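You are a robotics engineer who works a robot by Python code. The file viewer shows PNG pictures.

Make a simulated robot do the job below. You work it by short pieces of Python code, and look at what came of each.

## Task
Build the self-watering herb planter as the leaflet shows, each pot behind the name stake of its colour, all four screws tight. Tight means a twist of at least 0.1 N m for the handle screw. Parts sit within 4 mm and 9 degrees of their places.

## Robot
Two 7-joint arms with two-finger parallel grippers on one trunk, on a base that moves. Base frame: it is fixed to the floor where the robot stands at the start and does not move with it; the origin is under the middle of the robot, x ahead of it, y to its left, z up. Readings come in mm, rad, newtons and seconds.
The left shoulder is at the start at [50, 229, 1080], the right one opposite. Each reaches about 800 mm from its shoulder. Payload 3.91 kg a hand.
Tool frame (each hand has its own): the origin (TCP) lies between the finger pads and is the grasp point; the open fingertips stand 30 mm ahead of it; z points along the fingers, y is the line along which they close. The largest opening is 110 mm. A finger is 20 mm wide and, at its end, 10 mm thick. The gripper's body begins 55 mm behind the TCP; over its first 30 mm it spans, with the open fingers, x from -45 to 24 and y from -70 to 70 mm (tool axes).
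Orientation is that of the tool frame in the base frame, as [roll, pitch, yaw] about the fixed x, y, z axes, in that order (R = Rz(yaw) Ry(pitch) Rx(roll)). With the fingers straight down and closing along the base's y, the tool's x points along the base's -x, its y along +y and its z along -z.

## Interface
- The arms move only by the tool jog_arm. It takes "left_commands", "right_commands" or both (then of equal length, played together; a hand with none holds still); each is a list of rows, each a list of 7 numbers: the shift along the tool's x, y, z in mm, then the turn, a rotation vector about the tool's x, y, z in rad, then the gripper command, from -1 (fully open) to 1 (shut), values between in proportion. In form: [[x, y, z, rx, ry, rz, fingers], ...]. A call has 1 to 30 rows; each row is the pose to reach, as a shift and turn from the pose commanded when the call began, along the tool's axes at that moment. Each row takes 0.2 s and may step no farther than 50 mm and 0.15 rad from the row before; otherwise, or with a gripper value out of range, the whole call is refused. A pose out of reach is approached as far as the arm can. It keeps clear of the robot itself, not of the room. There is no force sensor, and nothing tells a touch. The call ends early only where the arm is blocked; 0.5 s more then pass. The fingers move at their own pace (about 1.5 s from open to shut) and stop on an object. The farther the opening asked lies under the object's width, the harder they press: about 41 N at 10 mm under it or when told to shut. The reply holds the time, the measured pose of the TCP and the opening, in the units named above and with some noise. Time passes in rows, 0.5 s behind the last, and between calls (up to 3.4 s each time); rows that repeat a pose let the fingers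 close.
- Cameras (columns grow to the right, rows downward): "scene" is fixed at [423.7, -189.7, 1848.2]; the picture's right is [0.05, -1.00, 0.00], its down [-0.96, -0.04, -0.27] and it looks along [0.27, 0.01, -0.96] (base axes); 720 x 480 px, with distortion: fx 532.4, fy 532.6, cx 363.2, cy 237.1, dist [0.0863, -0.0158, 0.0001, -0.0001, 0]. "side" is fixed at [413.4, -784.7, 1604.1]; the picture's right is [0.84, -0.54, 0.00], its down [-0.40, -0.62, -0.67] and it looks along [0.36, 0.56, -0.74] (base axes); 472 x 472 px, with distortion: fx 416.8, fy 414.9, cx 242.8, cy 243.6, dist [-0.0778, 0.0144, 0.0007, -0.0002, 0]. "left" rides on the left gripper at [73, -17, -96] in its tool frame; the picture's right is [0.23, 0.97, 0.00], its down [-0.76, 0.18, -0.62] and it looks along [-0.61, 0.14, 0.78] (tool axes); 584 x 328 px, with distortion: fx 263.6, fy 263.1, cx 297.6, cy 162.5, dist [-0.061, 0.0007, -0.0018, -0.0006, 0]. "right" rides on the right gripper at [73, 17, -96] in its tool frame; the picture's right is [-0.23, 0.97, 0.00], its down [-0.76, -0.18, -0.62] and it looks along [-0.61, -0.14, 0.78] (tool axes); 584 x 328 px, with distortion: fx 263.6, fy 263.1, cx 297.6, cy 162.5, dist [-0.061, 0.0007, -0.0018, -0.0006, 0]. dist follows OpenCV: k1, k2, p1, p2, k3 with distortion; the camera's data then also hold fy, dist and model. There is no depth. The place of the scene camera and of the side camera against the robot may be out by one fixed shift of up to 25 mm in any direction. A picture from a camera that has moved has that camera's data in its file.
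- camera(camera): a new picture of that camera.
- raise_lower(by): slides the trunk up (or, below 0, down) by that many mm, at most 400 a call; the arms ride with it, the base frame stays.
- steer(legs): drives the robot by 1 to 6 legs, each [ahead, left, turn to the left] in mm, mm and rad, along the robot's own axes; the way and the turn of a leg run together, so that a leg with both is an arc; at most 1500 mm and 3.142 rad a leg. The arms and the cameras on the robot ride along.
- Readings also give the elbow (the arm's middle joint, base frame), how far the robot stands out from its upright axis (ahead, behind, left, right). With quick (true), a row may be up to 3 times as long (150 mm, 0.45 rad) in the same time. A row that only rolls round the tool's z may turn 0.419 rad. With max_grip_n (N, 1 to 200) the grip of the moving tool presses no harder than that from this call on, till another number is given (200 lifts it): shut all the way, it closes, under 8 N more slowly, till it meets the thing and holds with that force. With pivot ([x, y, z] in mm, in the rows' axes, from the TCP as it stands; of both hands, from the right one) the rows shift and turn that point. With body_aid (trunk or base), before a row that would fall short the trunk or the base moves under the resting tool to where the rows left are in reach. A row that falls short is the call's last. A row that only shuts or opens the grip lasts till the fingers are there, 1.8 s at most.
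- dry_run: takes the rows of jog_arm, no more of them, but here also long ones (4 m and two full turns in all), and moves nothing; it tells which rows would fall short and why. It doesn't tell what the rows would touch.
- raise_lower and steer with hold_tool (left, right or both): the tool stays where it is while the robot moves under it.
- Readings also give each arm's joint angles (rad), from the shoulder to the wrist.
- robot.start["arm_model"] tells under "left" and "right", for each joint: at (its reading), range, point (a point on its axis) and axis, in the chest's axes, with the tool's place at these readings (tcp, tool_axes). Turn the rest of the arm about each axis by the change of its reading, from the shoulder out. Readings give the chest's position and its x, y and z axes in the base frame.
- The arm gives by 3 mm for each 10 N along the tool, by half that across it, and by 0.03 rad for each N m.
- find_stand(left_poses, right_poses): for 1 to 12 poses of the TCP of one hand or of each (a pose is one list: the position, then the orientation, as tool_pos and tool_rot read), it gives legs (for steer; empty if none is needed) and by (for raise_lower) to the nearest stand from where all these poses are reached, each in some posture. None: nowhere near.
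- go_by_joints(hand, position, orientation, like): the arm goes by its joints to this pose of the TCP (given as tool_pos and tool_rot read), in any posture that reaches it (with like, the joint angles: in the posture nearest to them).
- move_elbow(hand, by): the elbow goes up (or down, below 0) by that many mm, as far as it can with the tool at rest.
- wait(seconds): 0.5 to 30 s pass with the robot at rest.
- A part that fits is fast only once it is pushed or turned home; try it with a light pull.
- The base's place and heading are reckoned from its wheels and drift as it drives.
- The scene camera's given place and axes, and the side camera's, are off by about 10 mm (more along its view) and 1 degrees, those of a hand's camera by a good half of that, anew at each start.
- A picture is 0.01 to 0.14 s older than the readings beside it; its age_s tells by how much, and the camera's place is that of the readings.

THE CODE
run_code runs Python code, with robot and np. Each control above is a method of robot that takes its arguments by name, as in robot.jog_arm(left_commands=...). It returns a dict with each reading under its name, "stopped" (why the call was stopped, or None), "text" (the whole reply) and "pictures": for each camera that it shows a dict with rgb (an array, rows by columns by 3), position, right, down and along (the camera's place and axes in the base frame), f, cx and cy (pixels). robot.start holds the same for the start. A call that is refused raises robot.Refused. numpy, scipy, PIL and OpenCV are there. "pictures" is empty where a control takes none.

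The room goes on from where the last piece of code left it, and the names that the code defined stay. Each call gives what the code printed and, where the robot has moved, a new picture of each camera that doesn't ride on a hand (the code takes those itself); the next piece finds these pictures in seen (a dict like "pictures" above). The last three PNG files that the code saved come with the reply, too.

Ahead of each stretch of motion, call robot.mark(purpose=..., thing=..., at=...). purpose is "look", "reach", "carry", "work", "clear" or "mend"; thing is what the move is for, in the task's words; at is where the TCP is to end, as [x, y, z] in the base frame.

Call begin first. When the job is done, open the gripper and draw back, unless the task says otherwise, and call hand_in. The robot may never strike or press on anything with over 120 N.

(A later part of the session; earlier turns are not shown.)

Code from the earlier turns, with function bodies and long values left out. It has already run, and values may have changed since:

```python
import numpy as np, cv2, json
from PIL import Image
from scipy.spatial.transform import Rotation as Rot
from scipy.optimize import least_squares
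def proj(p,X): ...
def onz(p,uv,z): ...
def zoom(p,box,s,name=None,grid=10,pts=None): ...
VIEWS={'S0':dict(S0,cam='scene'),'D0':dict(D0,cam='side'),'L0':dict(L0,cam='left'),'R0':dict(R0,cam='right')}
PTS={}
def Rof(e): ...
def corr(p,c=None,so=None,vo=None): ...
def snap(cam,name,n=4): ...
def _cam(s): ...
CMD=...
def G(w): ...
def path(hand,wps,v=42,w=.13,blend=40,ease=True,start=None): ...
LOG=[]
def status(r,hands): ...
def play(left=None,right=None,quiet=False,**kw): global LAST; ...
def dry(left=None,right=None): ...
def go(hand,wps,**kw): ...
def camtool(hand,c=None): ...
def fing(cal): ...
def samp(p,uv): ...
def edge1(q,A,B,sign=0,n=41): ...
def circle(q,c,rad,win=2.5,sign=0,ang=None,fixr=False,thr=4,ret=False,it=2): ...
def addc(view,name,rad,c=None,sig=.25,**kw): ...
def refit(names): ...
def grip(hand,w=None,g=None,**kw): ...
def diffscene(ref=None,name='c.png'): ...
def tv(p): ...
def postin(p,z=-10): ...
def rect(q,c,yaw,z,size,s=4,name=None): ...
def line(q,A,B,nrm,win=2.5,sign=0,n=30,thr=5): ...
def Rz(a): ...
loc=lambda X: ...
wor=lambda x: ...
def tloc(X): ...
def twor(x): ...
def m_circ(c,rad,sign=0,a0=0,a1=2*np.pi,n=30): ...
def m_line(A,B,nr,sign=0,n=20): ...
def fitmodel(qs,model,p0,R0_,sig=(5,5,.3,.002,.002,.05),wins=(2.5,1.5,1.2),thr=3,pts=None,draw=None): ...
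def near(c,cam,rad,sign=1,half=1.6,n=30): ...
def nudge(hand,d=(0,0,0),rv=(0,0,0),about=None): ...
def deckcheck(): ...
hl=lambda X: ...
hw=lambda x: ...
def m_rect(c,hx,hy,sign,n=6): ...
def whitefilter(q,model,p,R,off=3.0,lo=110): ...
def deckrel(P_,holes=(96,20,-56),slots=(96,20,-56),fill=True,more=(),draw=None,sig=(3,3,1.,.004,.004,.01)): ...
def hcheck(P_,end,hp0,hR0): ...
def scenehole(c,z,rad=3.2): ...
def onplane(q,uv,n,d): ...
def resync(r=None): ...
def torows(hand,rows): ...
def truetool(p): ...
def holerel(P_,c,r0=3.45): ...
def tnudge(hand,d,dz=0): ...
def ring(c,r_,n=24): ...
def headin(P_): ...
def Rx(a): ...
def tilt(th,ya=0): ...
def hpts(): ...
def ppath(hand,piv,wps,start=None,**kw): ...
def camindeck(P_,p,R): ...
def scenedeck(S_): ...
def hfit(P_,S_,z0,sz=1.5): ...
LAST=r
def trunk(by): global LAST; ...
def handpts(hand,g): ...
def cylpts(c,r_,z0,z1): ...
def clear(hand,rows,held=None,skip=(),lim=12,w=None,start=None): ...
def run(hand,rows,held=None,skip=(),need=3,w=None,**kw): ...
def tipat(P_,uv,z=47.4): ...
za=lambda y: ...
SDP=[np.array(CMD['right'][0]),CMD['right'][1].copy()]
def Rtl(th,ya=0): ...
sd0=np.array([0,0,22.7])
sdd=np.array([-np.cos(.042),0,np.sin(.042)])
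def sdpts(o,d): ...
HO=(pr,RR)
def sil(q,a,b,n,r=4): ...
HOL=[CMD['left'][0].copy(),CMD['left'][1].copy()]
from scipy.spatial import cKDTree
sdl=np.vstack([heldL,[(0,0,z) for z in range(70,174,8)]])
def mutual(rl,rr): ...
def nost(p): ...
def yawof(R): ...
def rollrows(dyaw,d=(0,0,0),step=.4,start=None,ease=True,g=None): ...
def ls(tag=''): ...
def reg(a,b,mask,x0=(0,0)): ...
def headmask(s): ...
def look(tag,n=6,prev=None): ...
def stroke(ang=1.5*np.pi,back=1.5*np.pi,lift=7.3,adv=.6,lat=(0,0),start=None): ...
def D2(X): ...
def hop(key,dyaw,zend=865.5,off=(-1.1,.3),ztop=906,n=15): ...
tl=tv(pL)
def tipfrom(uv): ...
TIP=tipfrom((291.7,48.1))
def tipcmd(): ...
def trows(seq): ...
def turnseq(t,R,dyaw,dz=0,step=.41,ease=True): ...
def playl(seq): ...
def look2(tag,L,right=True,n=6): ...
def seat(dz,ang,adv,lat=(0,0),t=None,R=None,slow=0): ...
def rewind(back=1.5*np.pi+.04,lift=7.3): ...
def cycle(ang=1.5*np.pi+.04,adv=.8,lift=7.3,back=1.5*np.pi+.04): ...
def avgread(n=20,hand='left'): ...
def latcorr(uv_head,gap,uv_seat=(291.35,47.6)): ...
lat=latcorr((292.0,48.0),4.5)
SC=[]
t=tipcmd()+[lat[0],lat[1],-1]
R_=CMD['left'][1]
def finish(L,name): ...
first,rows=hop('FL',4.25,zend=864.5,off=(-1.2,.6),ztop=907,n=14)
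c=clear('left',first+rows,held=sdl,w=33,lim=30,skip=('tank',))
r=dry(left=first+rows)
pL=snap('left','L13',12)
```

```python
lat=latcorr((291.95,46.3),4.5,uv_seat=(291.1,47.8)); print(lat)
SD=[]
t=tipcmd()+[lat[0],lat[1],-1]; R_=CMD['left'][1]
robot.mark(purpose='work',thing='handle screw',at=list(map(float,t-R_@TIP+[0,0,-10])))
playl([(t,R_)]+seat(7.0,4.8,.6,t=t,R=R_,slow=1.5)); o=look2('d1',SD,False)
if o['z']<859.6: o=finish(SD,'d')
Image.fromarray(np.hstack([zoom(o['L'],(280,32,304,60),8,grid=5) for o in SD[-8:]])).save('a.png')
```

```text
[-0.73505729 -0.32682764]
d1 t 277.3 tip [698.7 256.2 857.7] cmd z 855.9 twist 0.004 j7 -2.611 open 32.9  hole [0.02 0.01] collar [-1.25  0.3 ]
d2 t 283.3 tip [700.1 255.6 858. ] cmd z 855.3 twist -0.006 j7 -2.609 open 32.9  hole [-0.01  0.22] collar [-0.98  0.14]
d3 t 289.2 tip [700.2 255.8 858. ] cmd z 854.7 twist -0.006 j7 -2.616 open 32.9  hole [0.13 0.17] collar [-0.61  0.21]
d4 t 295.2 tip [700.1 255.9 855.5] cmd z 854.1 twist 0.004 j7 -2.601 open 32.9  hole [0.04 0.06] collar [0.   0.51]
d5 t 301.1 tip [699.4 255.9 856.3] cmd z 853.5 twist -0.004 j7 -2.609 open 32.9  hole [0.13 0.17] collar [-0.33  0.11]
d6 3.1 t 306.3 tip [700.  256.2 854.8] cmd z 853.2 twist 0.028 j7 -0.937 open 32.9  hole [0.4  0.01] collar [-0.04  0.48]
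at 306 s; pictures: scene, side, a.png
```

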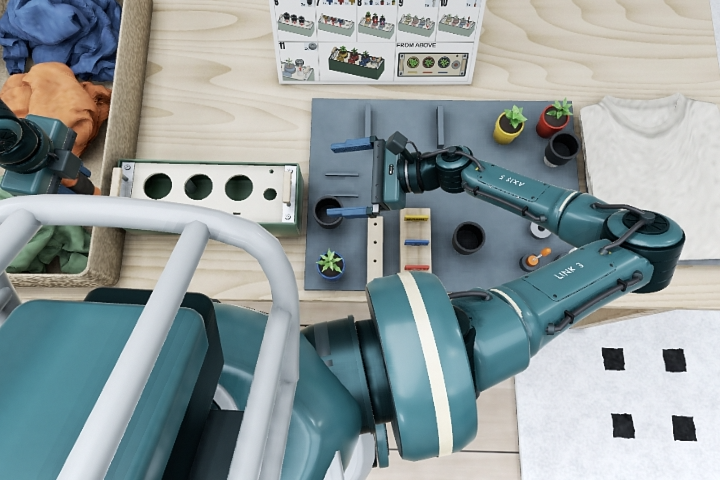

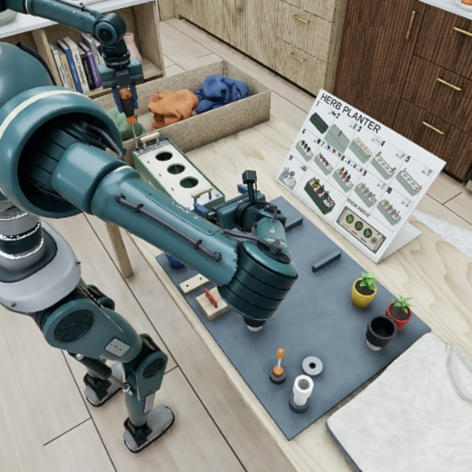

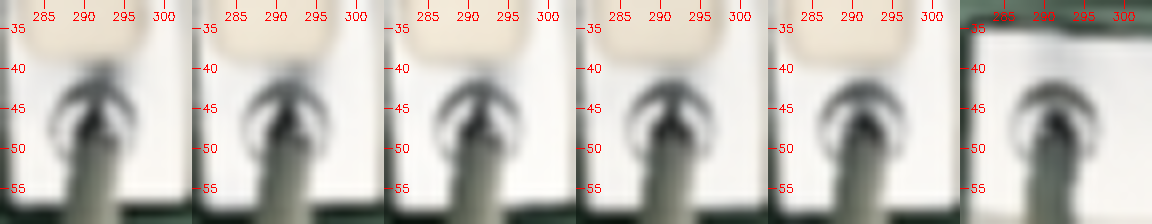

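```python
t=tipcmd(); R_=CMD['left'][1]; R1=R_@Rz(-.06)
first=trows([(t,R1),(t+[0,0,9],R1)])
tE=HOL[0]+HOL[1]@np.array([0.13,0.26,172.6])
# keep the collar where it was at the first hand-over
colL=np.array([-.4,-.4,62.]); pE=HOL[0]+HOL[1]@(np.array([0,0,62.])-colL); RE=HOL[1]
Rm=R1@Rot.from_rotvec(.05*Rot.from_matrix(R1.T@RE).as_rotvec()).as_matrix()
rl=first+ppath('left',TIP,[([t[0],t[1]-2,925],Rm),(pE+RE@TIP,RE)],start=first[-1],v=[25,40],blend=30)
preHO=HO[0]-HO[1][:,2]*42
rr=path('right',[(np.array([758,-165,1010.]),Rtl(56),G(60)),(preHO,HO[1],G(50))],v=25,blend=30)
print(mutual(rl,rr),len(rl),len(rr))
c=clear('left',rl,held=sdl,w=33,lim=30,skip=('tank',)); assert c>10
r=dry(left=rl,right=rr); assert 'every row' in r['text']
robot.mark(purpose='carry',thing='screwdriver',at=list(map(float,pE)))
play(left=rl,right=rr)
p=snap('right','ho6r'); qr=tv(p)
pl=np.array(LAST['left_tool_pos']); Rl=Rof(LAST['left_tool_rot'])
A=np.array([(0,0,z) for z in(20,40,62,75,100,120,150,172)])
zoom(p,(150,0,420,210),4,'b.png',pts=proj(qr,[sd0+[0,0,42]+sdd*s for s in(-60,-40,-20,0,20,40,60,80,111)]))
```

```text
[358, 356, 353, 349, 317, 283, 253, 228, 196, 164, 132, 100, 70, 44, 32, 26] 16 7
  clearance left {'barL': (13.0, 0), 'basket': (23.0, 0)} rows 16
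DRY every row is in reach
left t 309.9 pos [ 767.1  -23.1 1048.9] err [ 0.8 -1.1 -0.5] rot err [ 0.002  0.    -0.003] open 32.9 q [ 1.54  0.42 -1.75  1.66  2.12 -0.77 -0.88] elb [ 590.  349. 1237.] chest z 1251.7
right t 309.9 pos [ 765.4 -109.4 1054.1] err [ 0.4 -1.3  2.9] rot err [ 0.004 -0.003 -0.002] open 50.2 q [ 1.36  1.19 -1.54  2.15 -1.41  0.8  -0.49] elb [ 644. -510. 1225.] chest z 1251.7
at 310 s; pictures: scene, side, b.png
```

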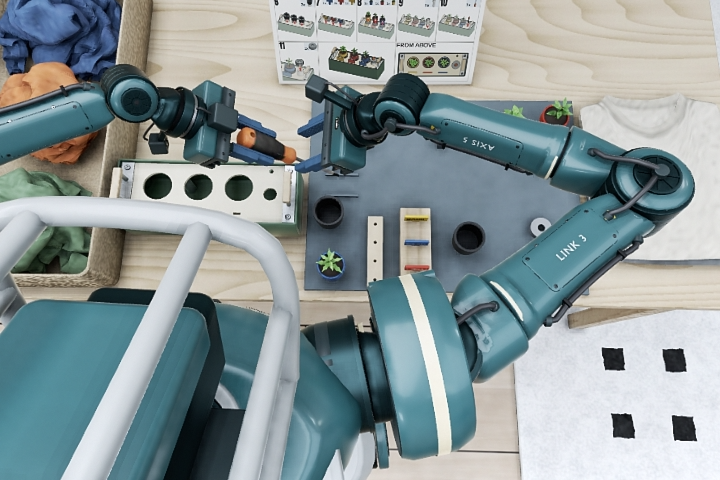

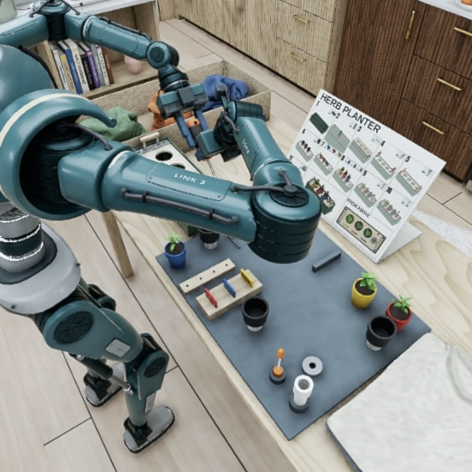

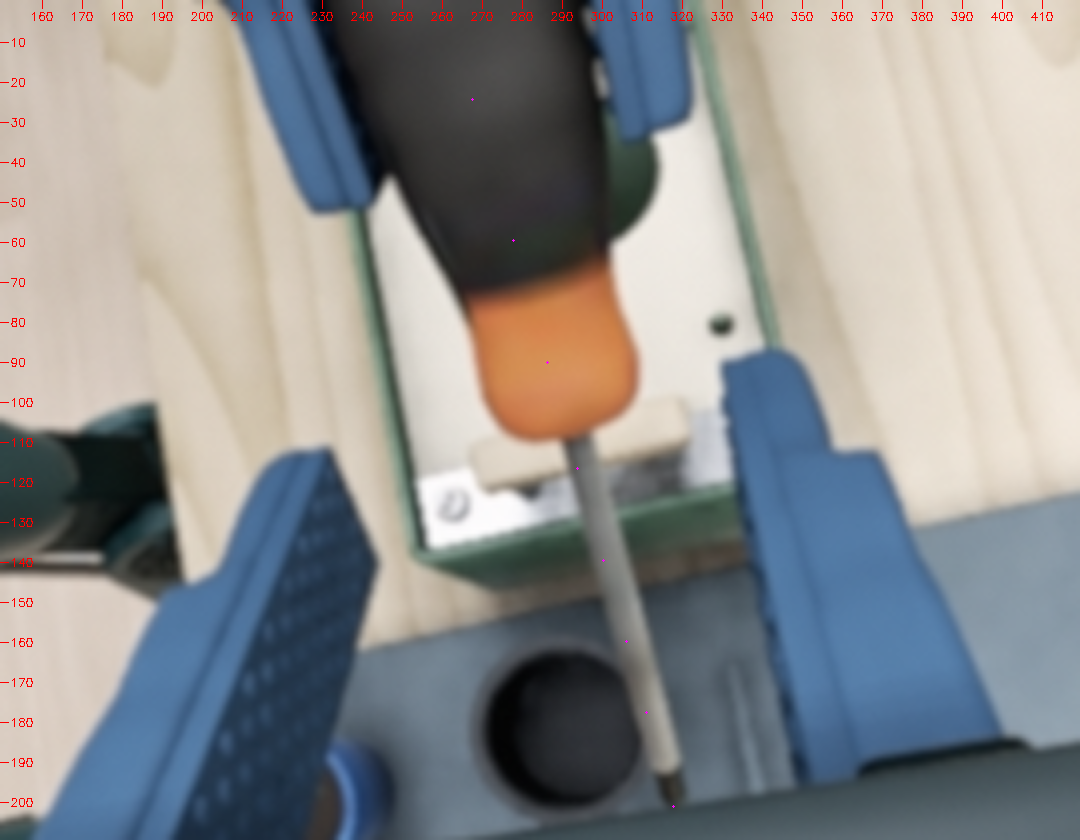

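```python
tg=HO[0]+[1.4,0,-.5]
robot.mark(purpose='reach',thing='screwdriver',at=list(map(float,tg)))
go('right',[(tg,HO[1],G(42))],v=18)
p=snap('right','ho7r'); zoom(p,(200,0,380,210),4,'a.png'); zoom(VIEWS['ho4r'],(200,0,380,210),4,'b.png')
p=snap('left','ho7'); zoom(p,(220,30,350,140),6,'c.png')
seen_=[]
for c,r in LOG:
    if 'left' in c: seen_.append((r['clock'],np.round(c['left'][0]).tolist(),r['chest position']))
print(seen_[:8]); print(SDP)
for c,r in LOG:
    if 132<r['clock']<145: print(r['clock'],r['left_tool_pos'],r['left_tool_rot'],r['right_tool_pos'],r['chest position'])
```

```text
right t 311.2 pos [ 766.6  -80.4 1021. ] err [ 0.2 -0.4  1.5] rot err [ 0.004 -0.003 -0.002] open 42.3 q [ 1.33  1.07 -1.61  2.1  -1.53  0.71 -0.41] elb [ 667. -486. 1215.] chest z 1256.2
[(5.5, [660.0, 450.0, 1040.0], [368.7, -18.9, 1080.5]), (144.7, [765.0, 42.0, 1108.0], [342.6, -62.9, 1260.0]), (146.0, [766.0, -20.0, 1047.0], [342.7, -63.0, 1260.1]), (146.7, [766.0, -22.0, 1050.0], [342.6, -62.9, 1260.0]), (147.6, [766.0, -22.0, 1050.0], [342.6, -62.9, 1260.0]), (151.5, [710.0, -52.0, 1066.0], [343.5, -62.9, 1258.7]), (155.0, [708.0, -51.0, 1037.0], [342.6, -60.7, 1259.7]), (155.8, [709.0, -51.0, 1032.0], [342.2, -60.7, 1259.8])]
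[array([ 806. , -191.2,  800.5]), array([[-0.01599932,  0.999872  ,  0.        ],
       [ 0.999872  ,  0.01599932,  0.        ],
       [ 0.        ,  0.        , -1.        ]])]
132.8 [656.6, 391.1, 1214.3] [-3.138, 0.003, 1.893] [710.1, -51.5, 911.3] [343.1, -61.9, 1260.5]
133.6 [656.6, 391.2, 1214.2] [-3.138, 0.003, 1.893] [707.6, -49.3, 900.5] [343.1, -61.8, 1260.5]
135.0 [656.5, 391.2, 1214.5] [-3.138, 0.003, 1.893] [707.5, -50.2, 887.0] [342.6, -62.2, 1259.8]
135.7 [656.4, 391.4, 1214.2] [-3.138, 0.003, 1.893] [707.1, -49.8, 888.2] [342.5, -62.0, 1259.8]
139.7 [656.6, 391.2, 1214.3] [-3.138, 0.003, 1.893] [810.8, -187.7, 850.0] [342.4, -61.5, 1260.0]
140.9 [656.6, 391.1, 1214.3] [-3.138, 0.003, 1.892] [807.9, -190.5, 801.3] [343.2, -61.5, 1258.1]
141.6 [656.6, 391.2, 1214.2] [-3.138, 0.003, 1.893] [808.0, -190.5, 801.2] [343.3, -61.5, 1258.1]
144.7 [763.8, 42.1, 1108.2] [-3.136, 0.79, 1.574] [765.3, -80.2, 1021.8] [342.6, -62.9, 1260.0]
at 311 s; pictures: scene, side, a.png, b.png, c.png
```

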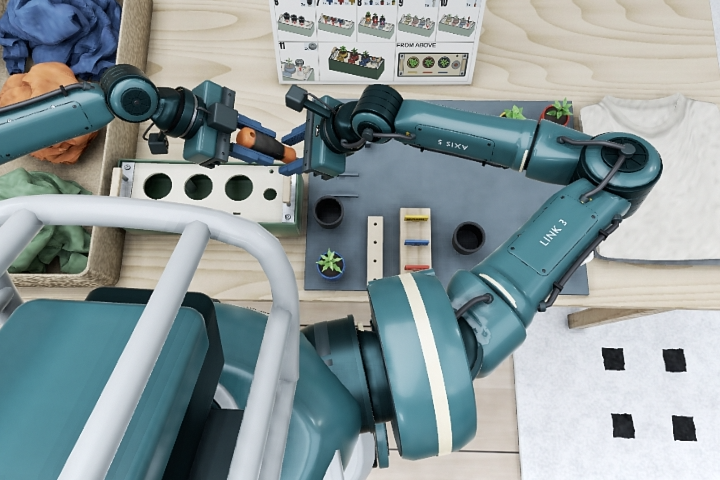

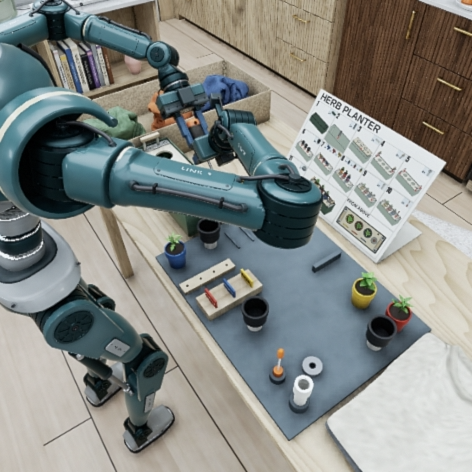

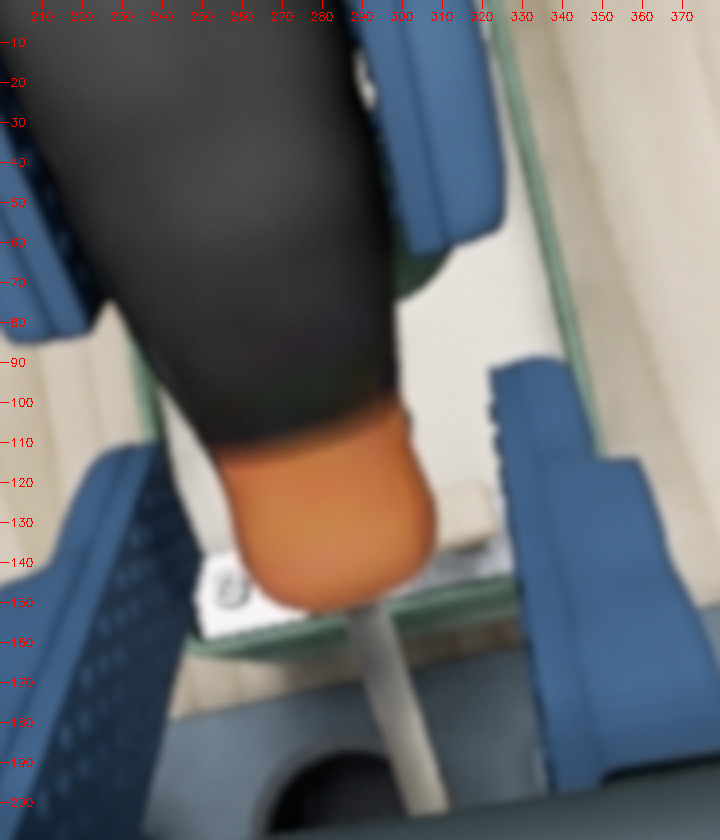

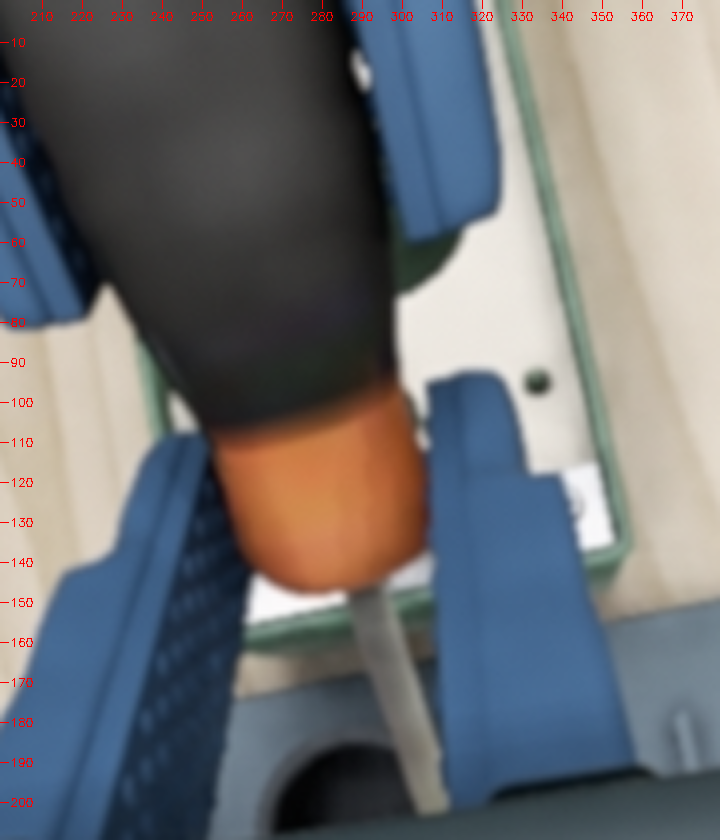

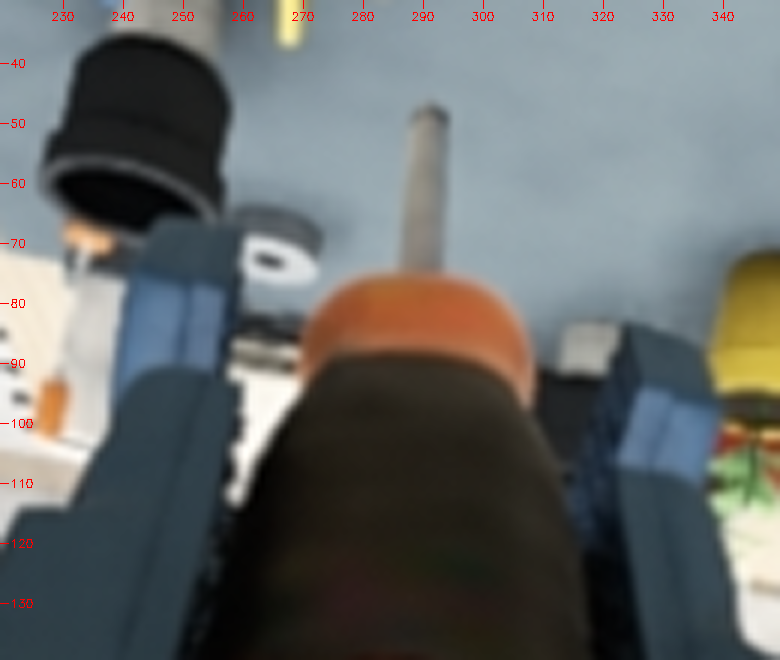

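```python
grip('right',g=1.0,max_grip_n=200)
assert 25<LAST['right_opening']<29
LP=np.array([655,390,1215.])
robot.mark(purpose='clear',thing='screwdriver',at=list(map(float,LP)))
grip('left',50,quiet=True)
pl,Rl,_=CMD['left']
rl=path('left',[(pl-Rl[:,2]*85,Rl,G(50)),(LP,Rtl(-20),G(50))],v=[30,45],blend=40)
sdR=sdpts(sd0+[-2,0,0]+sdd*111,sdd)
over=SDP[0]+[0,-2,22]
rr=[tuple(CMD['right'])]*3+path('right',[(np.array([795,-165,925.]),Rtl(10),1.0),(over+[0,0,25],SDP[1],1.0),(over,SDP[1],1.0)],v=[34,34,20],blend=40)
def mutual2(rl,rr):
    n=max(len(rl),len(rr)); rl=rl+[rl[-1]]*(n-len(rl)); rr=rr+[rr[-1]]*(n-len(rr)); out=[]
    for a,b in zip(rl,rr):
        A=handpts('left',a[2])@a[1].T+a[0]; B=np.vstack([handpts('right',G(27)),sdR])@b[1].T+b[0]
        out.append(round(cKDTree(A).query(B)[0].min()))
    return out
print(mutual2(rl,rr)); c=clear('right',rr,held=sdR,w=27,lim=40)
print([np.round(a[0]+a[1]@(sd0+sdd*111)).tolist() for a in rr])
r=dry(left=rl,right=rr)
```

```text
right t 311.9 pos [ 766.5  -80.4 1021.1] err [ 0.1 -0.4  1.6] rot err [ 0.004 -0.003  0.   ] open 26.1 q [ 1.33  1.07 -1.61  2.1  -1.53  0.71 -0.42] elb [ 667. -486. 1215.] chest z 1256.2
[8, 8, 25, 71, 141, 195, 254, 310, 372, 433, 483, 517, 530]
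  clearance right {'tank': (20.3, 8), 'barR': (19.8, 7), 'table': (18.9, 11), 'cup1': (28.2, 9)} rows 12
[[766.0, -144.0, 925.0], [766.0, -144.0, 925.0], [766.0, -144.0, 925.0], [770.0, -163.0, 917.0], [777.0, -195.0, 905.0], [784.0, -226.0, 893.0], [791.0, -255.0, 881.0], [798.0, -277.0, 864.0], [803.0, -293.0, 839.0], [808.0, -303.0, 815.0], [808.0, -304.0, 801.0], [808.0, -304.0, 795.0]]
DRY every row is in reach
at 313 s; pictures: scene, side
```

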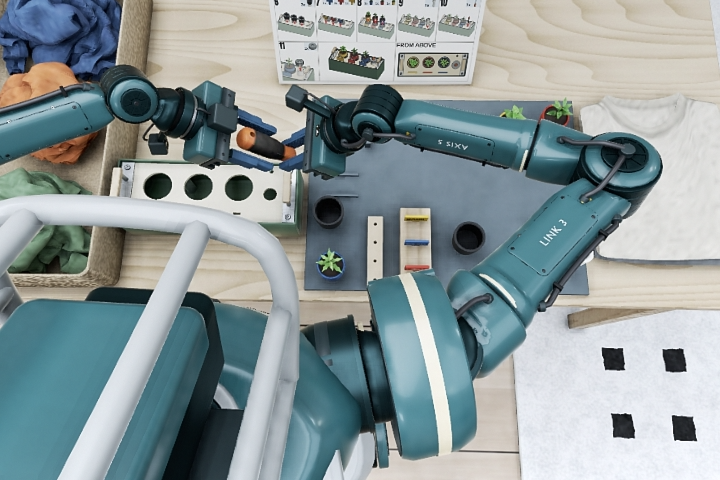

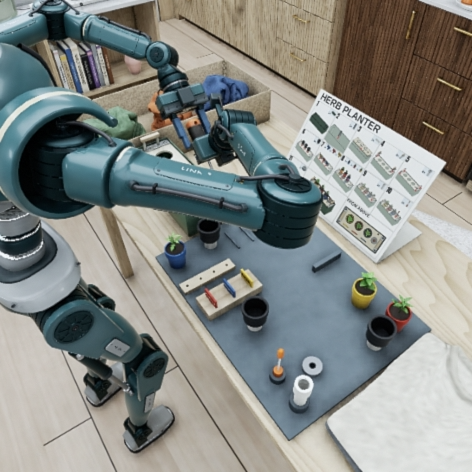

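```python
robot.mark(purpose='carry',thing='screwdriver',at=list(map(float,over)))
play(left=rl,right=rr)
p=snap('right','R59'); Image.fromarray(cv2.resize(p['rgb'],None,fx=2,fy=2,interpolation=cv2.INTER_CUBIC)).save('a.png')
q=corr(p); rails=[(x,y,774.5) for x in(788,828.5) for y in(-113,-145,-180)]
zoom(p,(150,0,420,210),4,'b.png',pts=proj(q,rails))
zoom(VIEWS['R46'],(150,0,420,210),4,'c.png',pts=proj(corr(VIEWS['R46']),rails))
```

```text
left t 315.6 pos [ 655.6  389.5 1215.4] err [ 0.6 -0.5  0.4] rot err [-0.004 -0.001  0.003] open 49.8 q [ 1.94  1.25 -1.6   1.62  2.07 -1.81 -1.32] elb [ 373.  478. 1296.] chest z 1256.7
right t 315.6 pos [ 807.8 -192.   823.4] err [1.8 1.2 0.9] rot err [0.004 0.003 0.004] open 26.1 q [ 1.21  0.82 -1.87  1.66 -1.91  1.04 -0.37] elb [ 702. -428. 1171.] chest z 1256.7
at 316 s; pictures: scene, side, a.png, b.png, c.png
```

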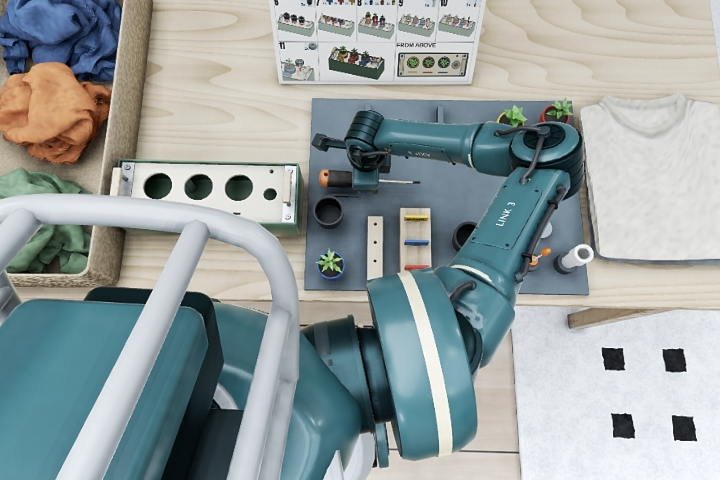

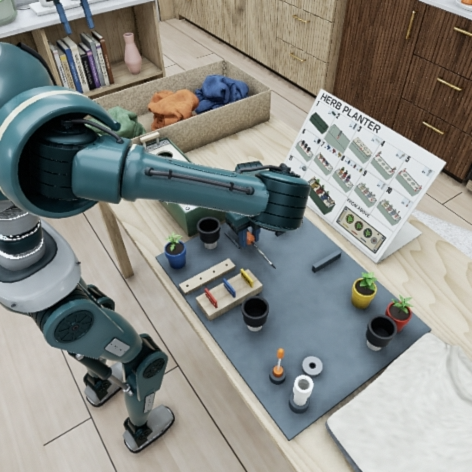

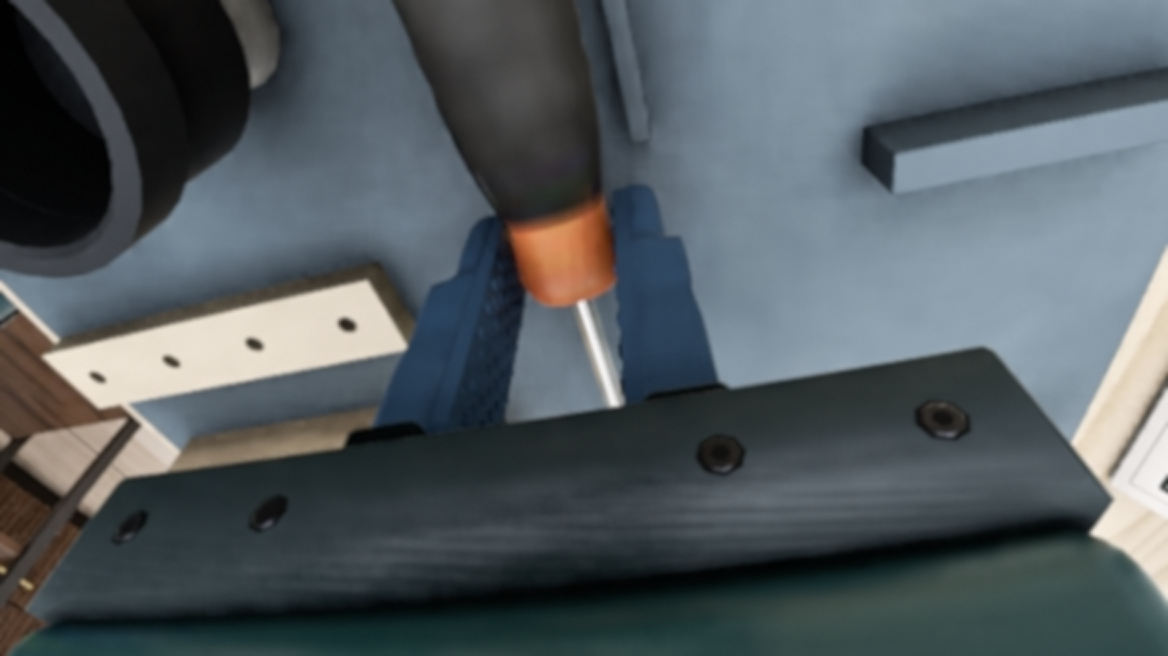

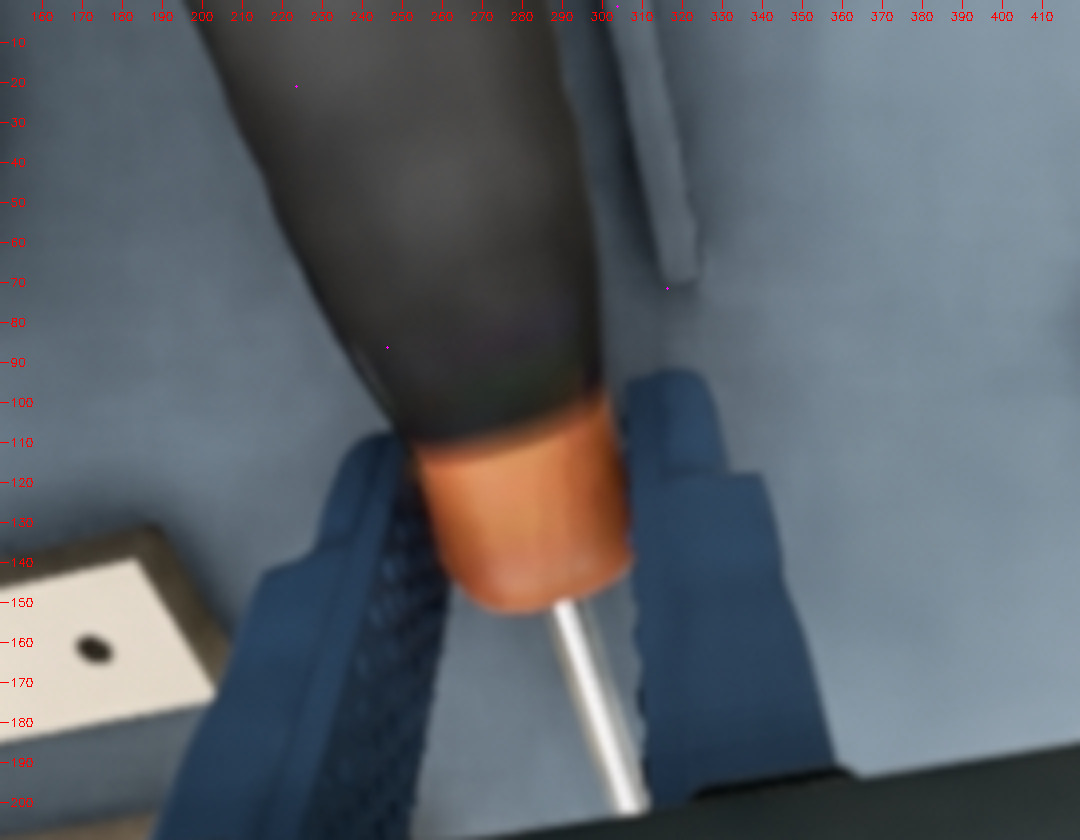

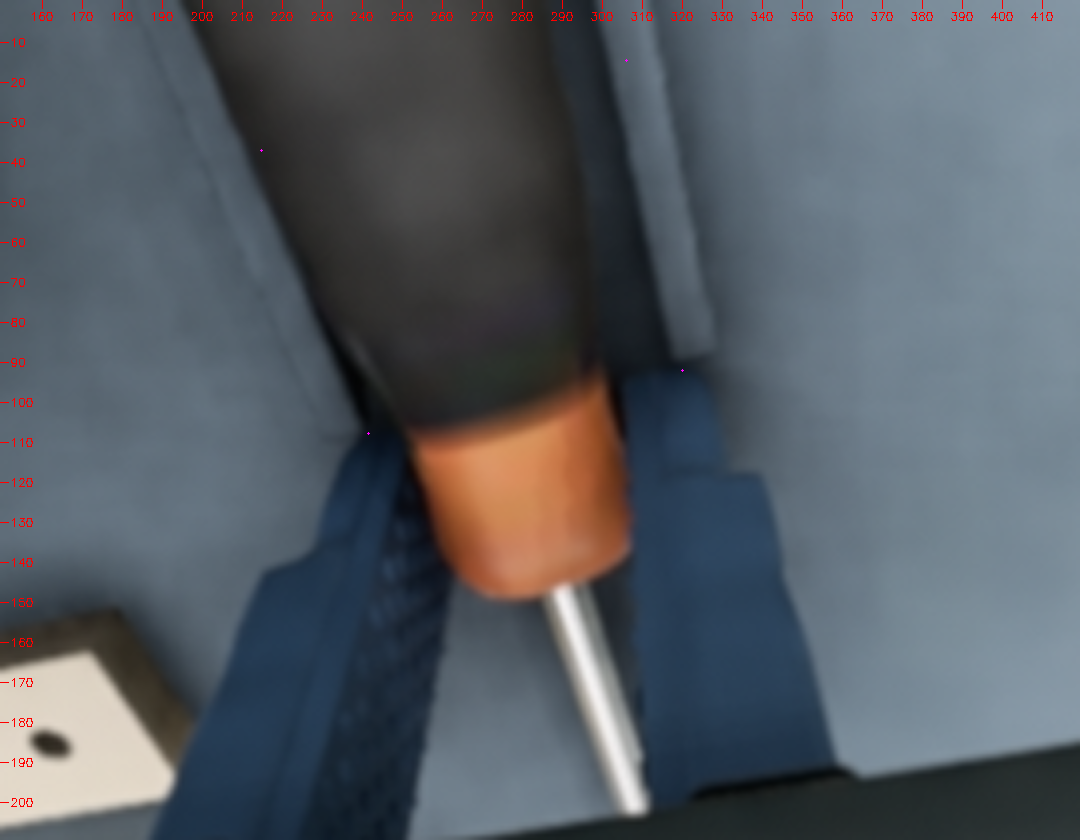

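```python
dn=SDP[0]+[0,-2,-.3]
robot.mark(purpose='carry',thing='screwdriver',at=list(map(float,dn)))
go('right',[(dn,SDP[1],1.0)],v=9)
robot.mark(purpose='clear',thing='screwdriver',at=list(map(float,dn)))
grip('right',40,quiet=True)
p=snap('right','R60'); Image.fromarray(cv2.resize(p['rgb'],None,fx=2,fy=2,interpolation=cv2.INTER_CUBIC)).save('a.png')
p=VIEWS['R59']; im=(255*(np.clip(p['fl']/255,0,1)**.5)).astype(np.uint8); zoom(im,(0,0,160,150),6,'b.png')
print([k for k in PTS])
```

```text
right t 316.7 pos [ 809.3 -193.6  801. ] err [ 3.3 -0.4  0.8] rot err [0.006 0.003 0.004] open 26.1 q [ 1.17  0.79 -1.88  1.6  -1.92  1.   -0.38] elb [ 705. -419. 1160.] chest z 1256.7
['cap', 'dkBL', 'dkBR', 'dkFL', 'dkFR', 'dkPin', 'fill', 'h1a', 'h1b', 'kbBL', 'kbBR', 'kbFL', 'kbFR', 'matBR', 'matFL', 'matFR', 'ovf', 'pBL', 'pBR', 'pFL', 'pFR', 'rBL', 'rBR', 'rFL', 'rFR', 's1', 's2', 's3', 's4', 'sbBL', 'sbBR', 'sbFL', 'sbFR', 'sdtip', 'sl1', 'sl2', 'sl3', 'spig', 'matBL', 'h2a', 'h2b']
at 317 s; pictures: scene, side, a.png, b.png
```

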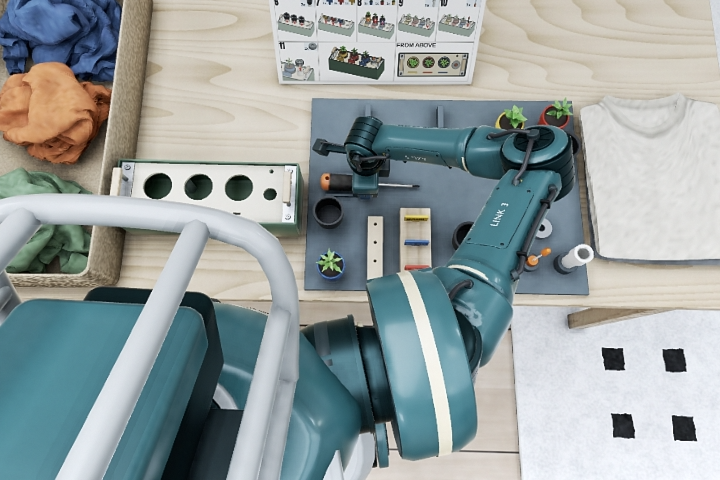

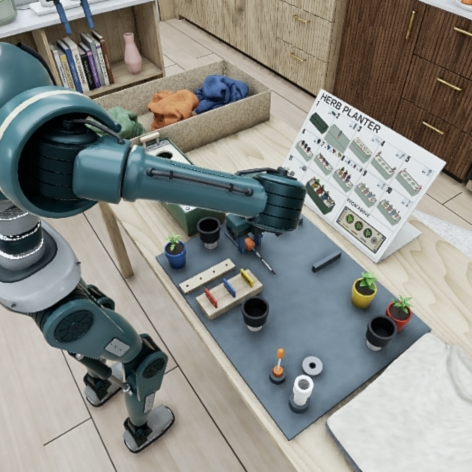

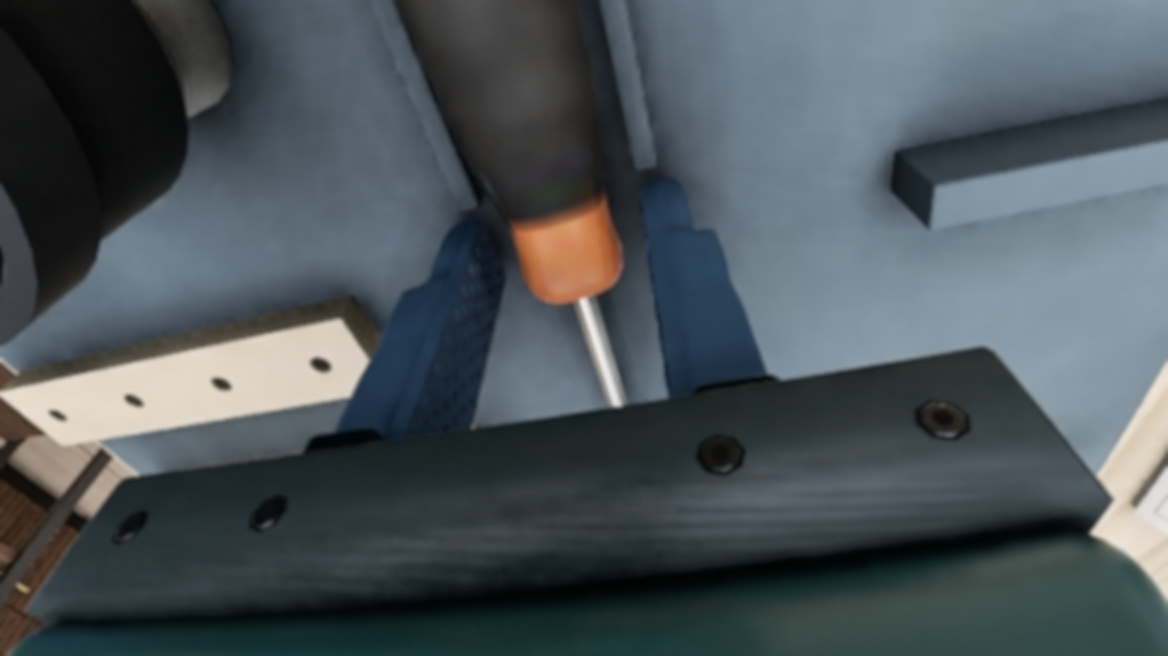

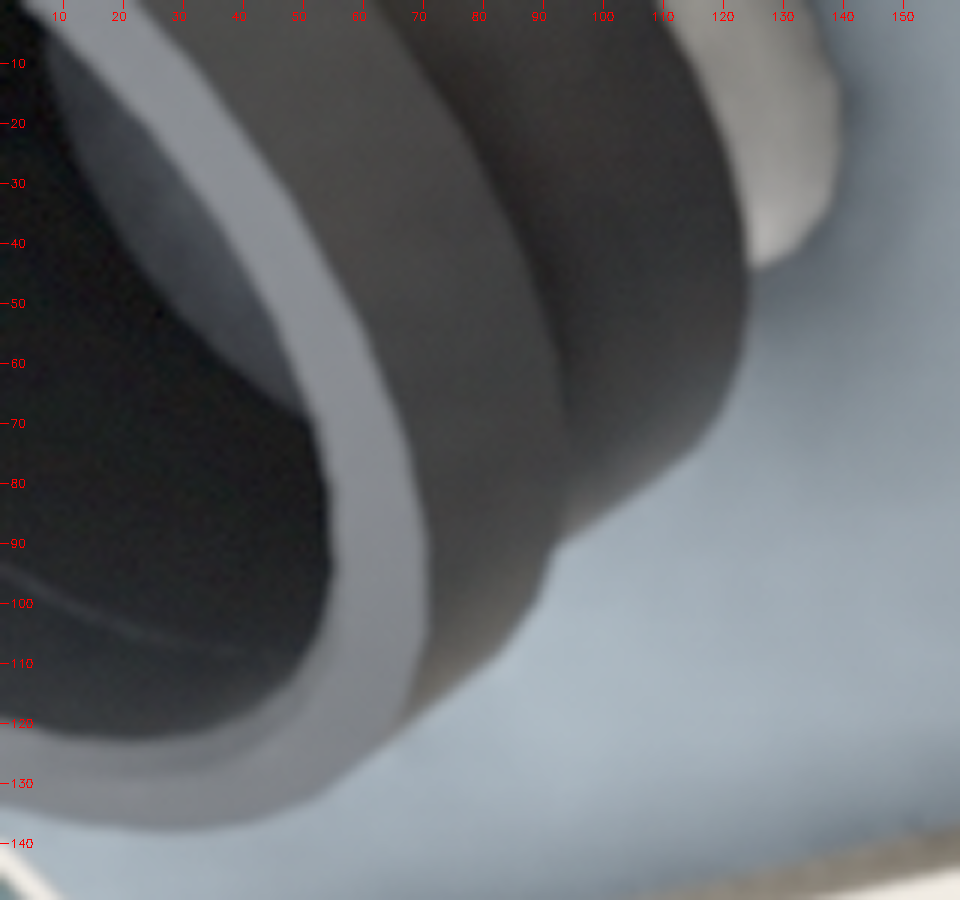

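```python
q59=corr(VIEWS['R59']); q48=corr(VIEWS['R48']); qh=corr(VIEWS['ho6r'])
E={'out':[(23,0),(40,21),(52,38),(61,56),(68,75),(71,92),(70.5,108),(66,120),(55,131),(40,136.5),(25,138),(10,136)],
'in':[(4,2),(20,17),(36,36),(47,56),(53,74),(55,92),(52,108),(42,119),(25,123),(8,121)],
'col':[(63,0),(75,18),(85,36),(92,56),(94.5,74),(92,91),(89,100),(83,108)],
'body':[(109,0),(117,15),(122,30),(124.5,48),(123,62),(119,71)],'wick':[(135,2),(139.5,15),(139,30),(134,39),(127,44)]}
c,r_,m,n,U48=circle(q48,(729,-125,839),23.5,win=3,sign=1,ret=True); print(c,r_,m,n)
c,r_,m,n,Uh=circle(qh,(729,-125,839),23.5,win=3,sign=1,ret=True); print(c,r_,m,n)
def rad(q,U,c,z): return np.linalg.norm(onz(q,np.array(U,float),z)[:,:2]-c,axis=1)
def f(x):
    c=x[:2]; return np.r_[rad(q59,E['out'],c,x[2])-x[3],rad(q59,E['in'],c,x[2])-x[4],rad(q59,E['col'],c,x[5])-x[3],rad(q59,E['body'],c,x[6])-x[7],rad(q59,E['wick'],c,764.5)-x[8],.4*(rad(q48,U48,c,x[2])-x[4]),.4*(rad(qh,Uh,c,x[2])-x[4])]
s=least_squares(f,[729,-125,839,29,24,824,795,24,15],loss='cauchy',f_scale=.4); print(np.round(s.x,1),np.median(np.abs(s.fun)))
x=s.x; pts=np.vstack([ring((x[0],x[1],x[2]),x[3],40),ring((x[0],x[1],x[2]),x[4],40),ring((x[0],x[1],x[5]),x[3],40),ring((x[0],x[1],x[6]),x[7],40),ring((x[0],x[1],764.5),x[8],30)])
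g=lambda p:(255*(np.clip(p['fl']/255,0,1)**.55)).astype(np.uint8)
zoom(g(VIEWS['R48']),(230,135,335,225),8,'a.png',pts=proj(q48,pts))
q3=corr(VIEWS['ho5']); zoom(g(VIEWS['ho5']),(215,10,275,80),12,'b.png')
print(ring((0,0,0),1,4))
```

```text
[ 728.309013   -123.55631018  839.        ] 24.78784842123259 0.1754711995721614 60
[ 727.68500707 -123.58524064  839.        ] 24.854021821851298 0.11936700782828247 60
[ 728.3 -124.2  841.4   32.1   24.6  831.6  808.5   30.7   19.1] 0.22860767409521543
[array([1., 0., 0.]), array([6.123234e-17, 1.000000e+00, 0.000000e+00]), array([-1.0000000e+00,  1.2246468e-16,  0.0000000e+00]), array([-1.8369702e-16, -1.0000000e+00,  0.0000000e+00])]
at 317 s; pictures: a.png, b.png
```

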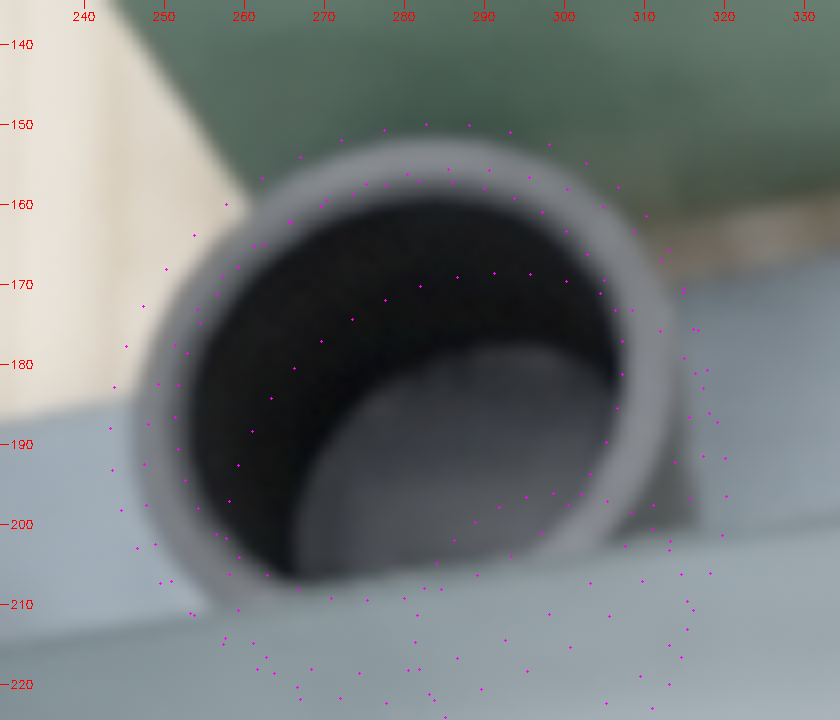

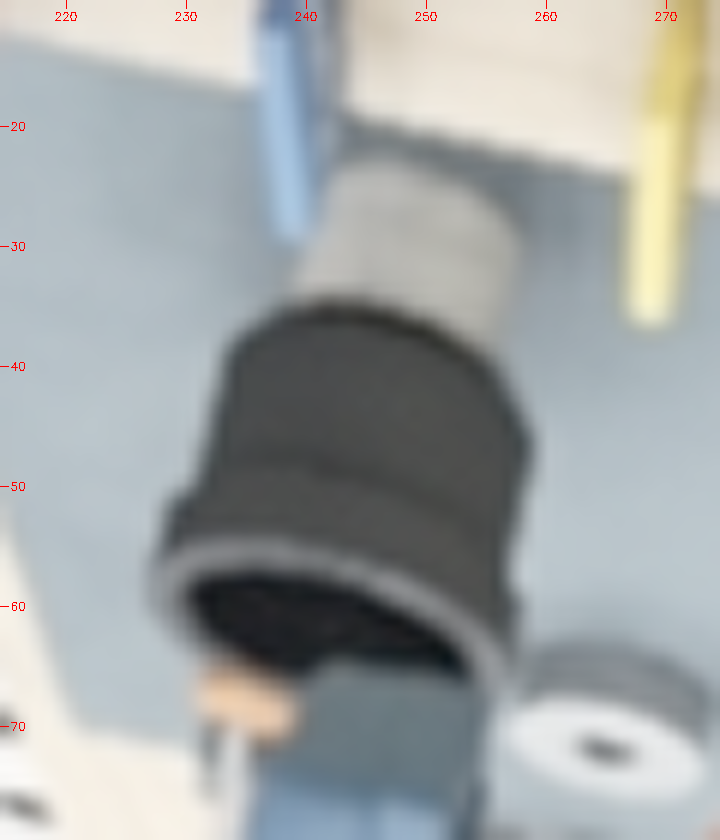

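```python
c,r_,m,n,O48=circle(q48,(728,-124,839),29.6,win=2,ret=True); print(c,r_,m,n)
c,r_,m,n,Oh=circle(qh,(728,-124,839),29.6,win=2,ret=True); print(c,r_,m,n)
def f(x):
    c=x[:2]; c2=c+x[9:11]
    return np.r_[rad(q59,E['out'],c2,x[2])-x[3],rad(q59,E['col'],c2,x[5])-x[3],rad(q59,E['body'],c2,x[6])-x[7],rad(q59,E['wick'],c2,764.5)-x[8],rad(q48,O48,c,x[2])-x[3],rad(qh,Oh,c,x[2])-x[3],x[9:11]/8,(x[7]-25.5)/2,x[4]]
s=least_squares(f,[729,-125,839,29,0,824,795,25,15,0,0],loss='cauchy',f_scale=.4); print(np.round(s.x,1),np.median(np.abs(s.fun)))
sc=snap('scene','S9',8); sd_=snap('side','D9',8)
zoom(sc,(295,90,610,300),4,'a.png'); zoom(sd_,(150,195,440,445),4,'b.png')
```

```text
[ 727.77847582 -122.97793024  839.        ] 30.152137565153502 0.124951236422703 50
[ 727.42151048 -123.12874759  839.        ] 29.74571135941406 0.17590930928587767 59
[ 727.8 -123.2  839.7   29.9    0.   826.4  799.2   26.9   17.2   -2.1
   -3.9] 0.1743250219631065
at 317 s; pictures: a.png, b.png
```

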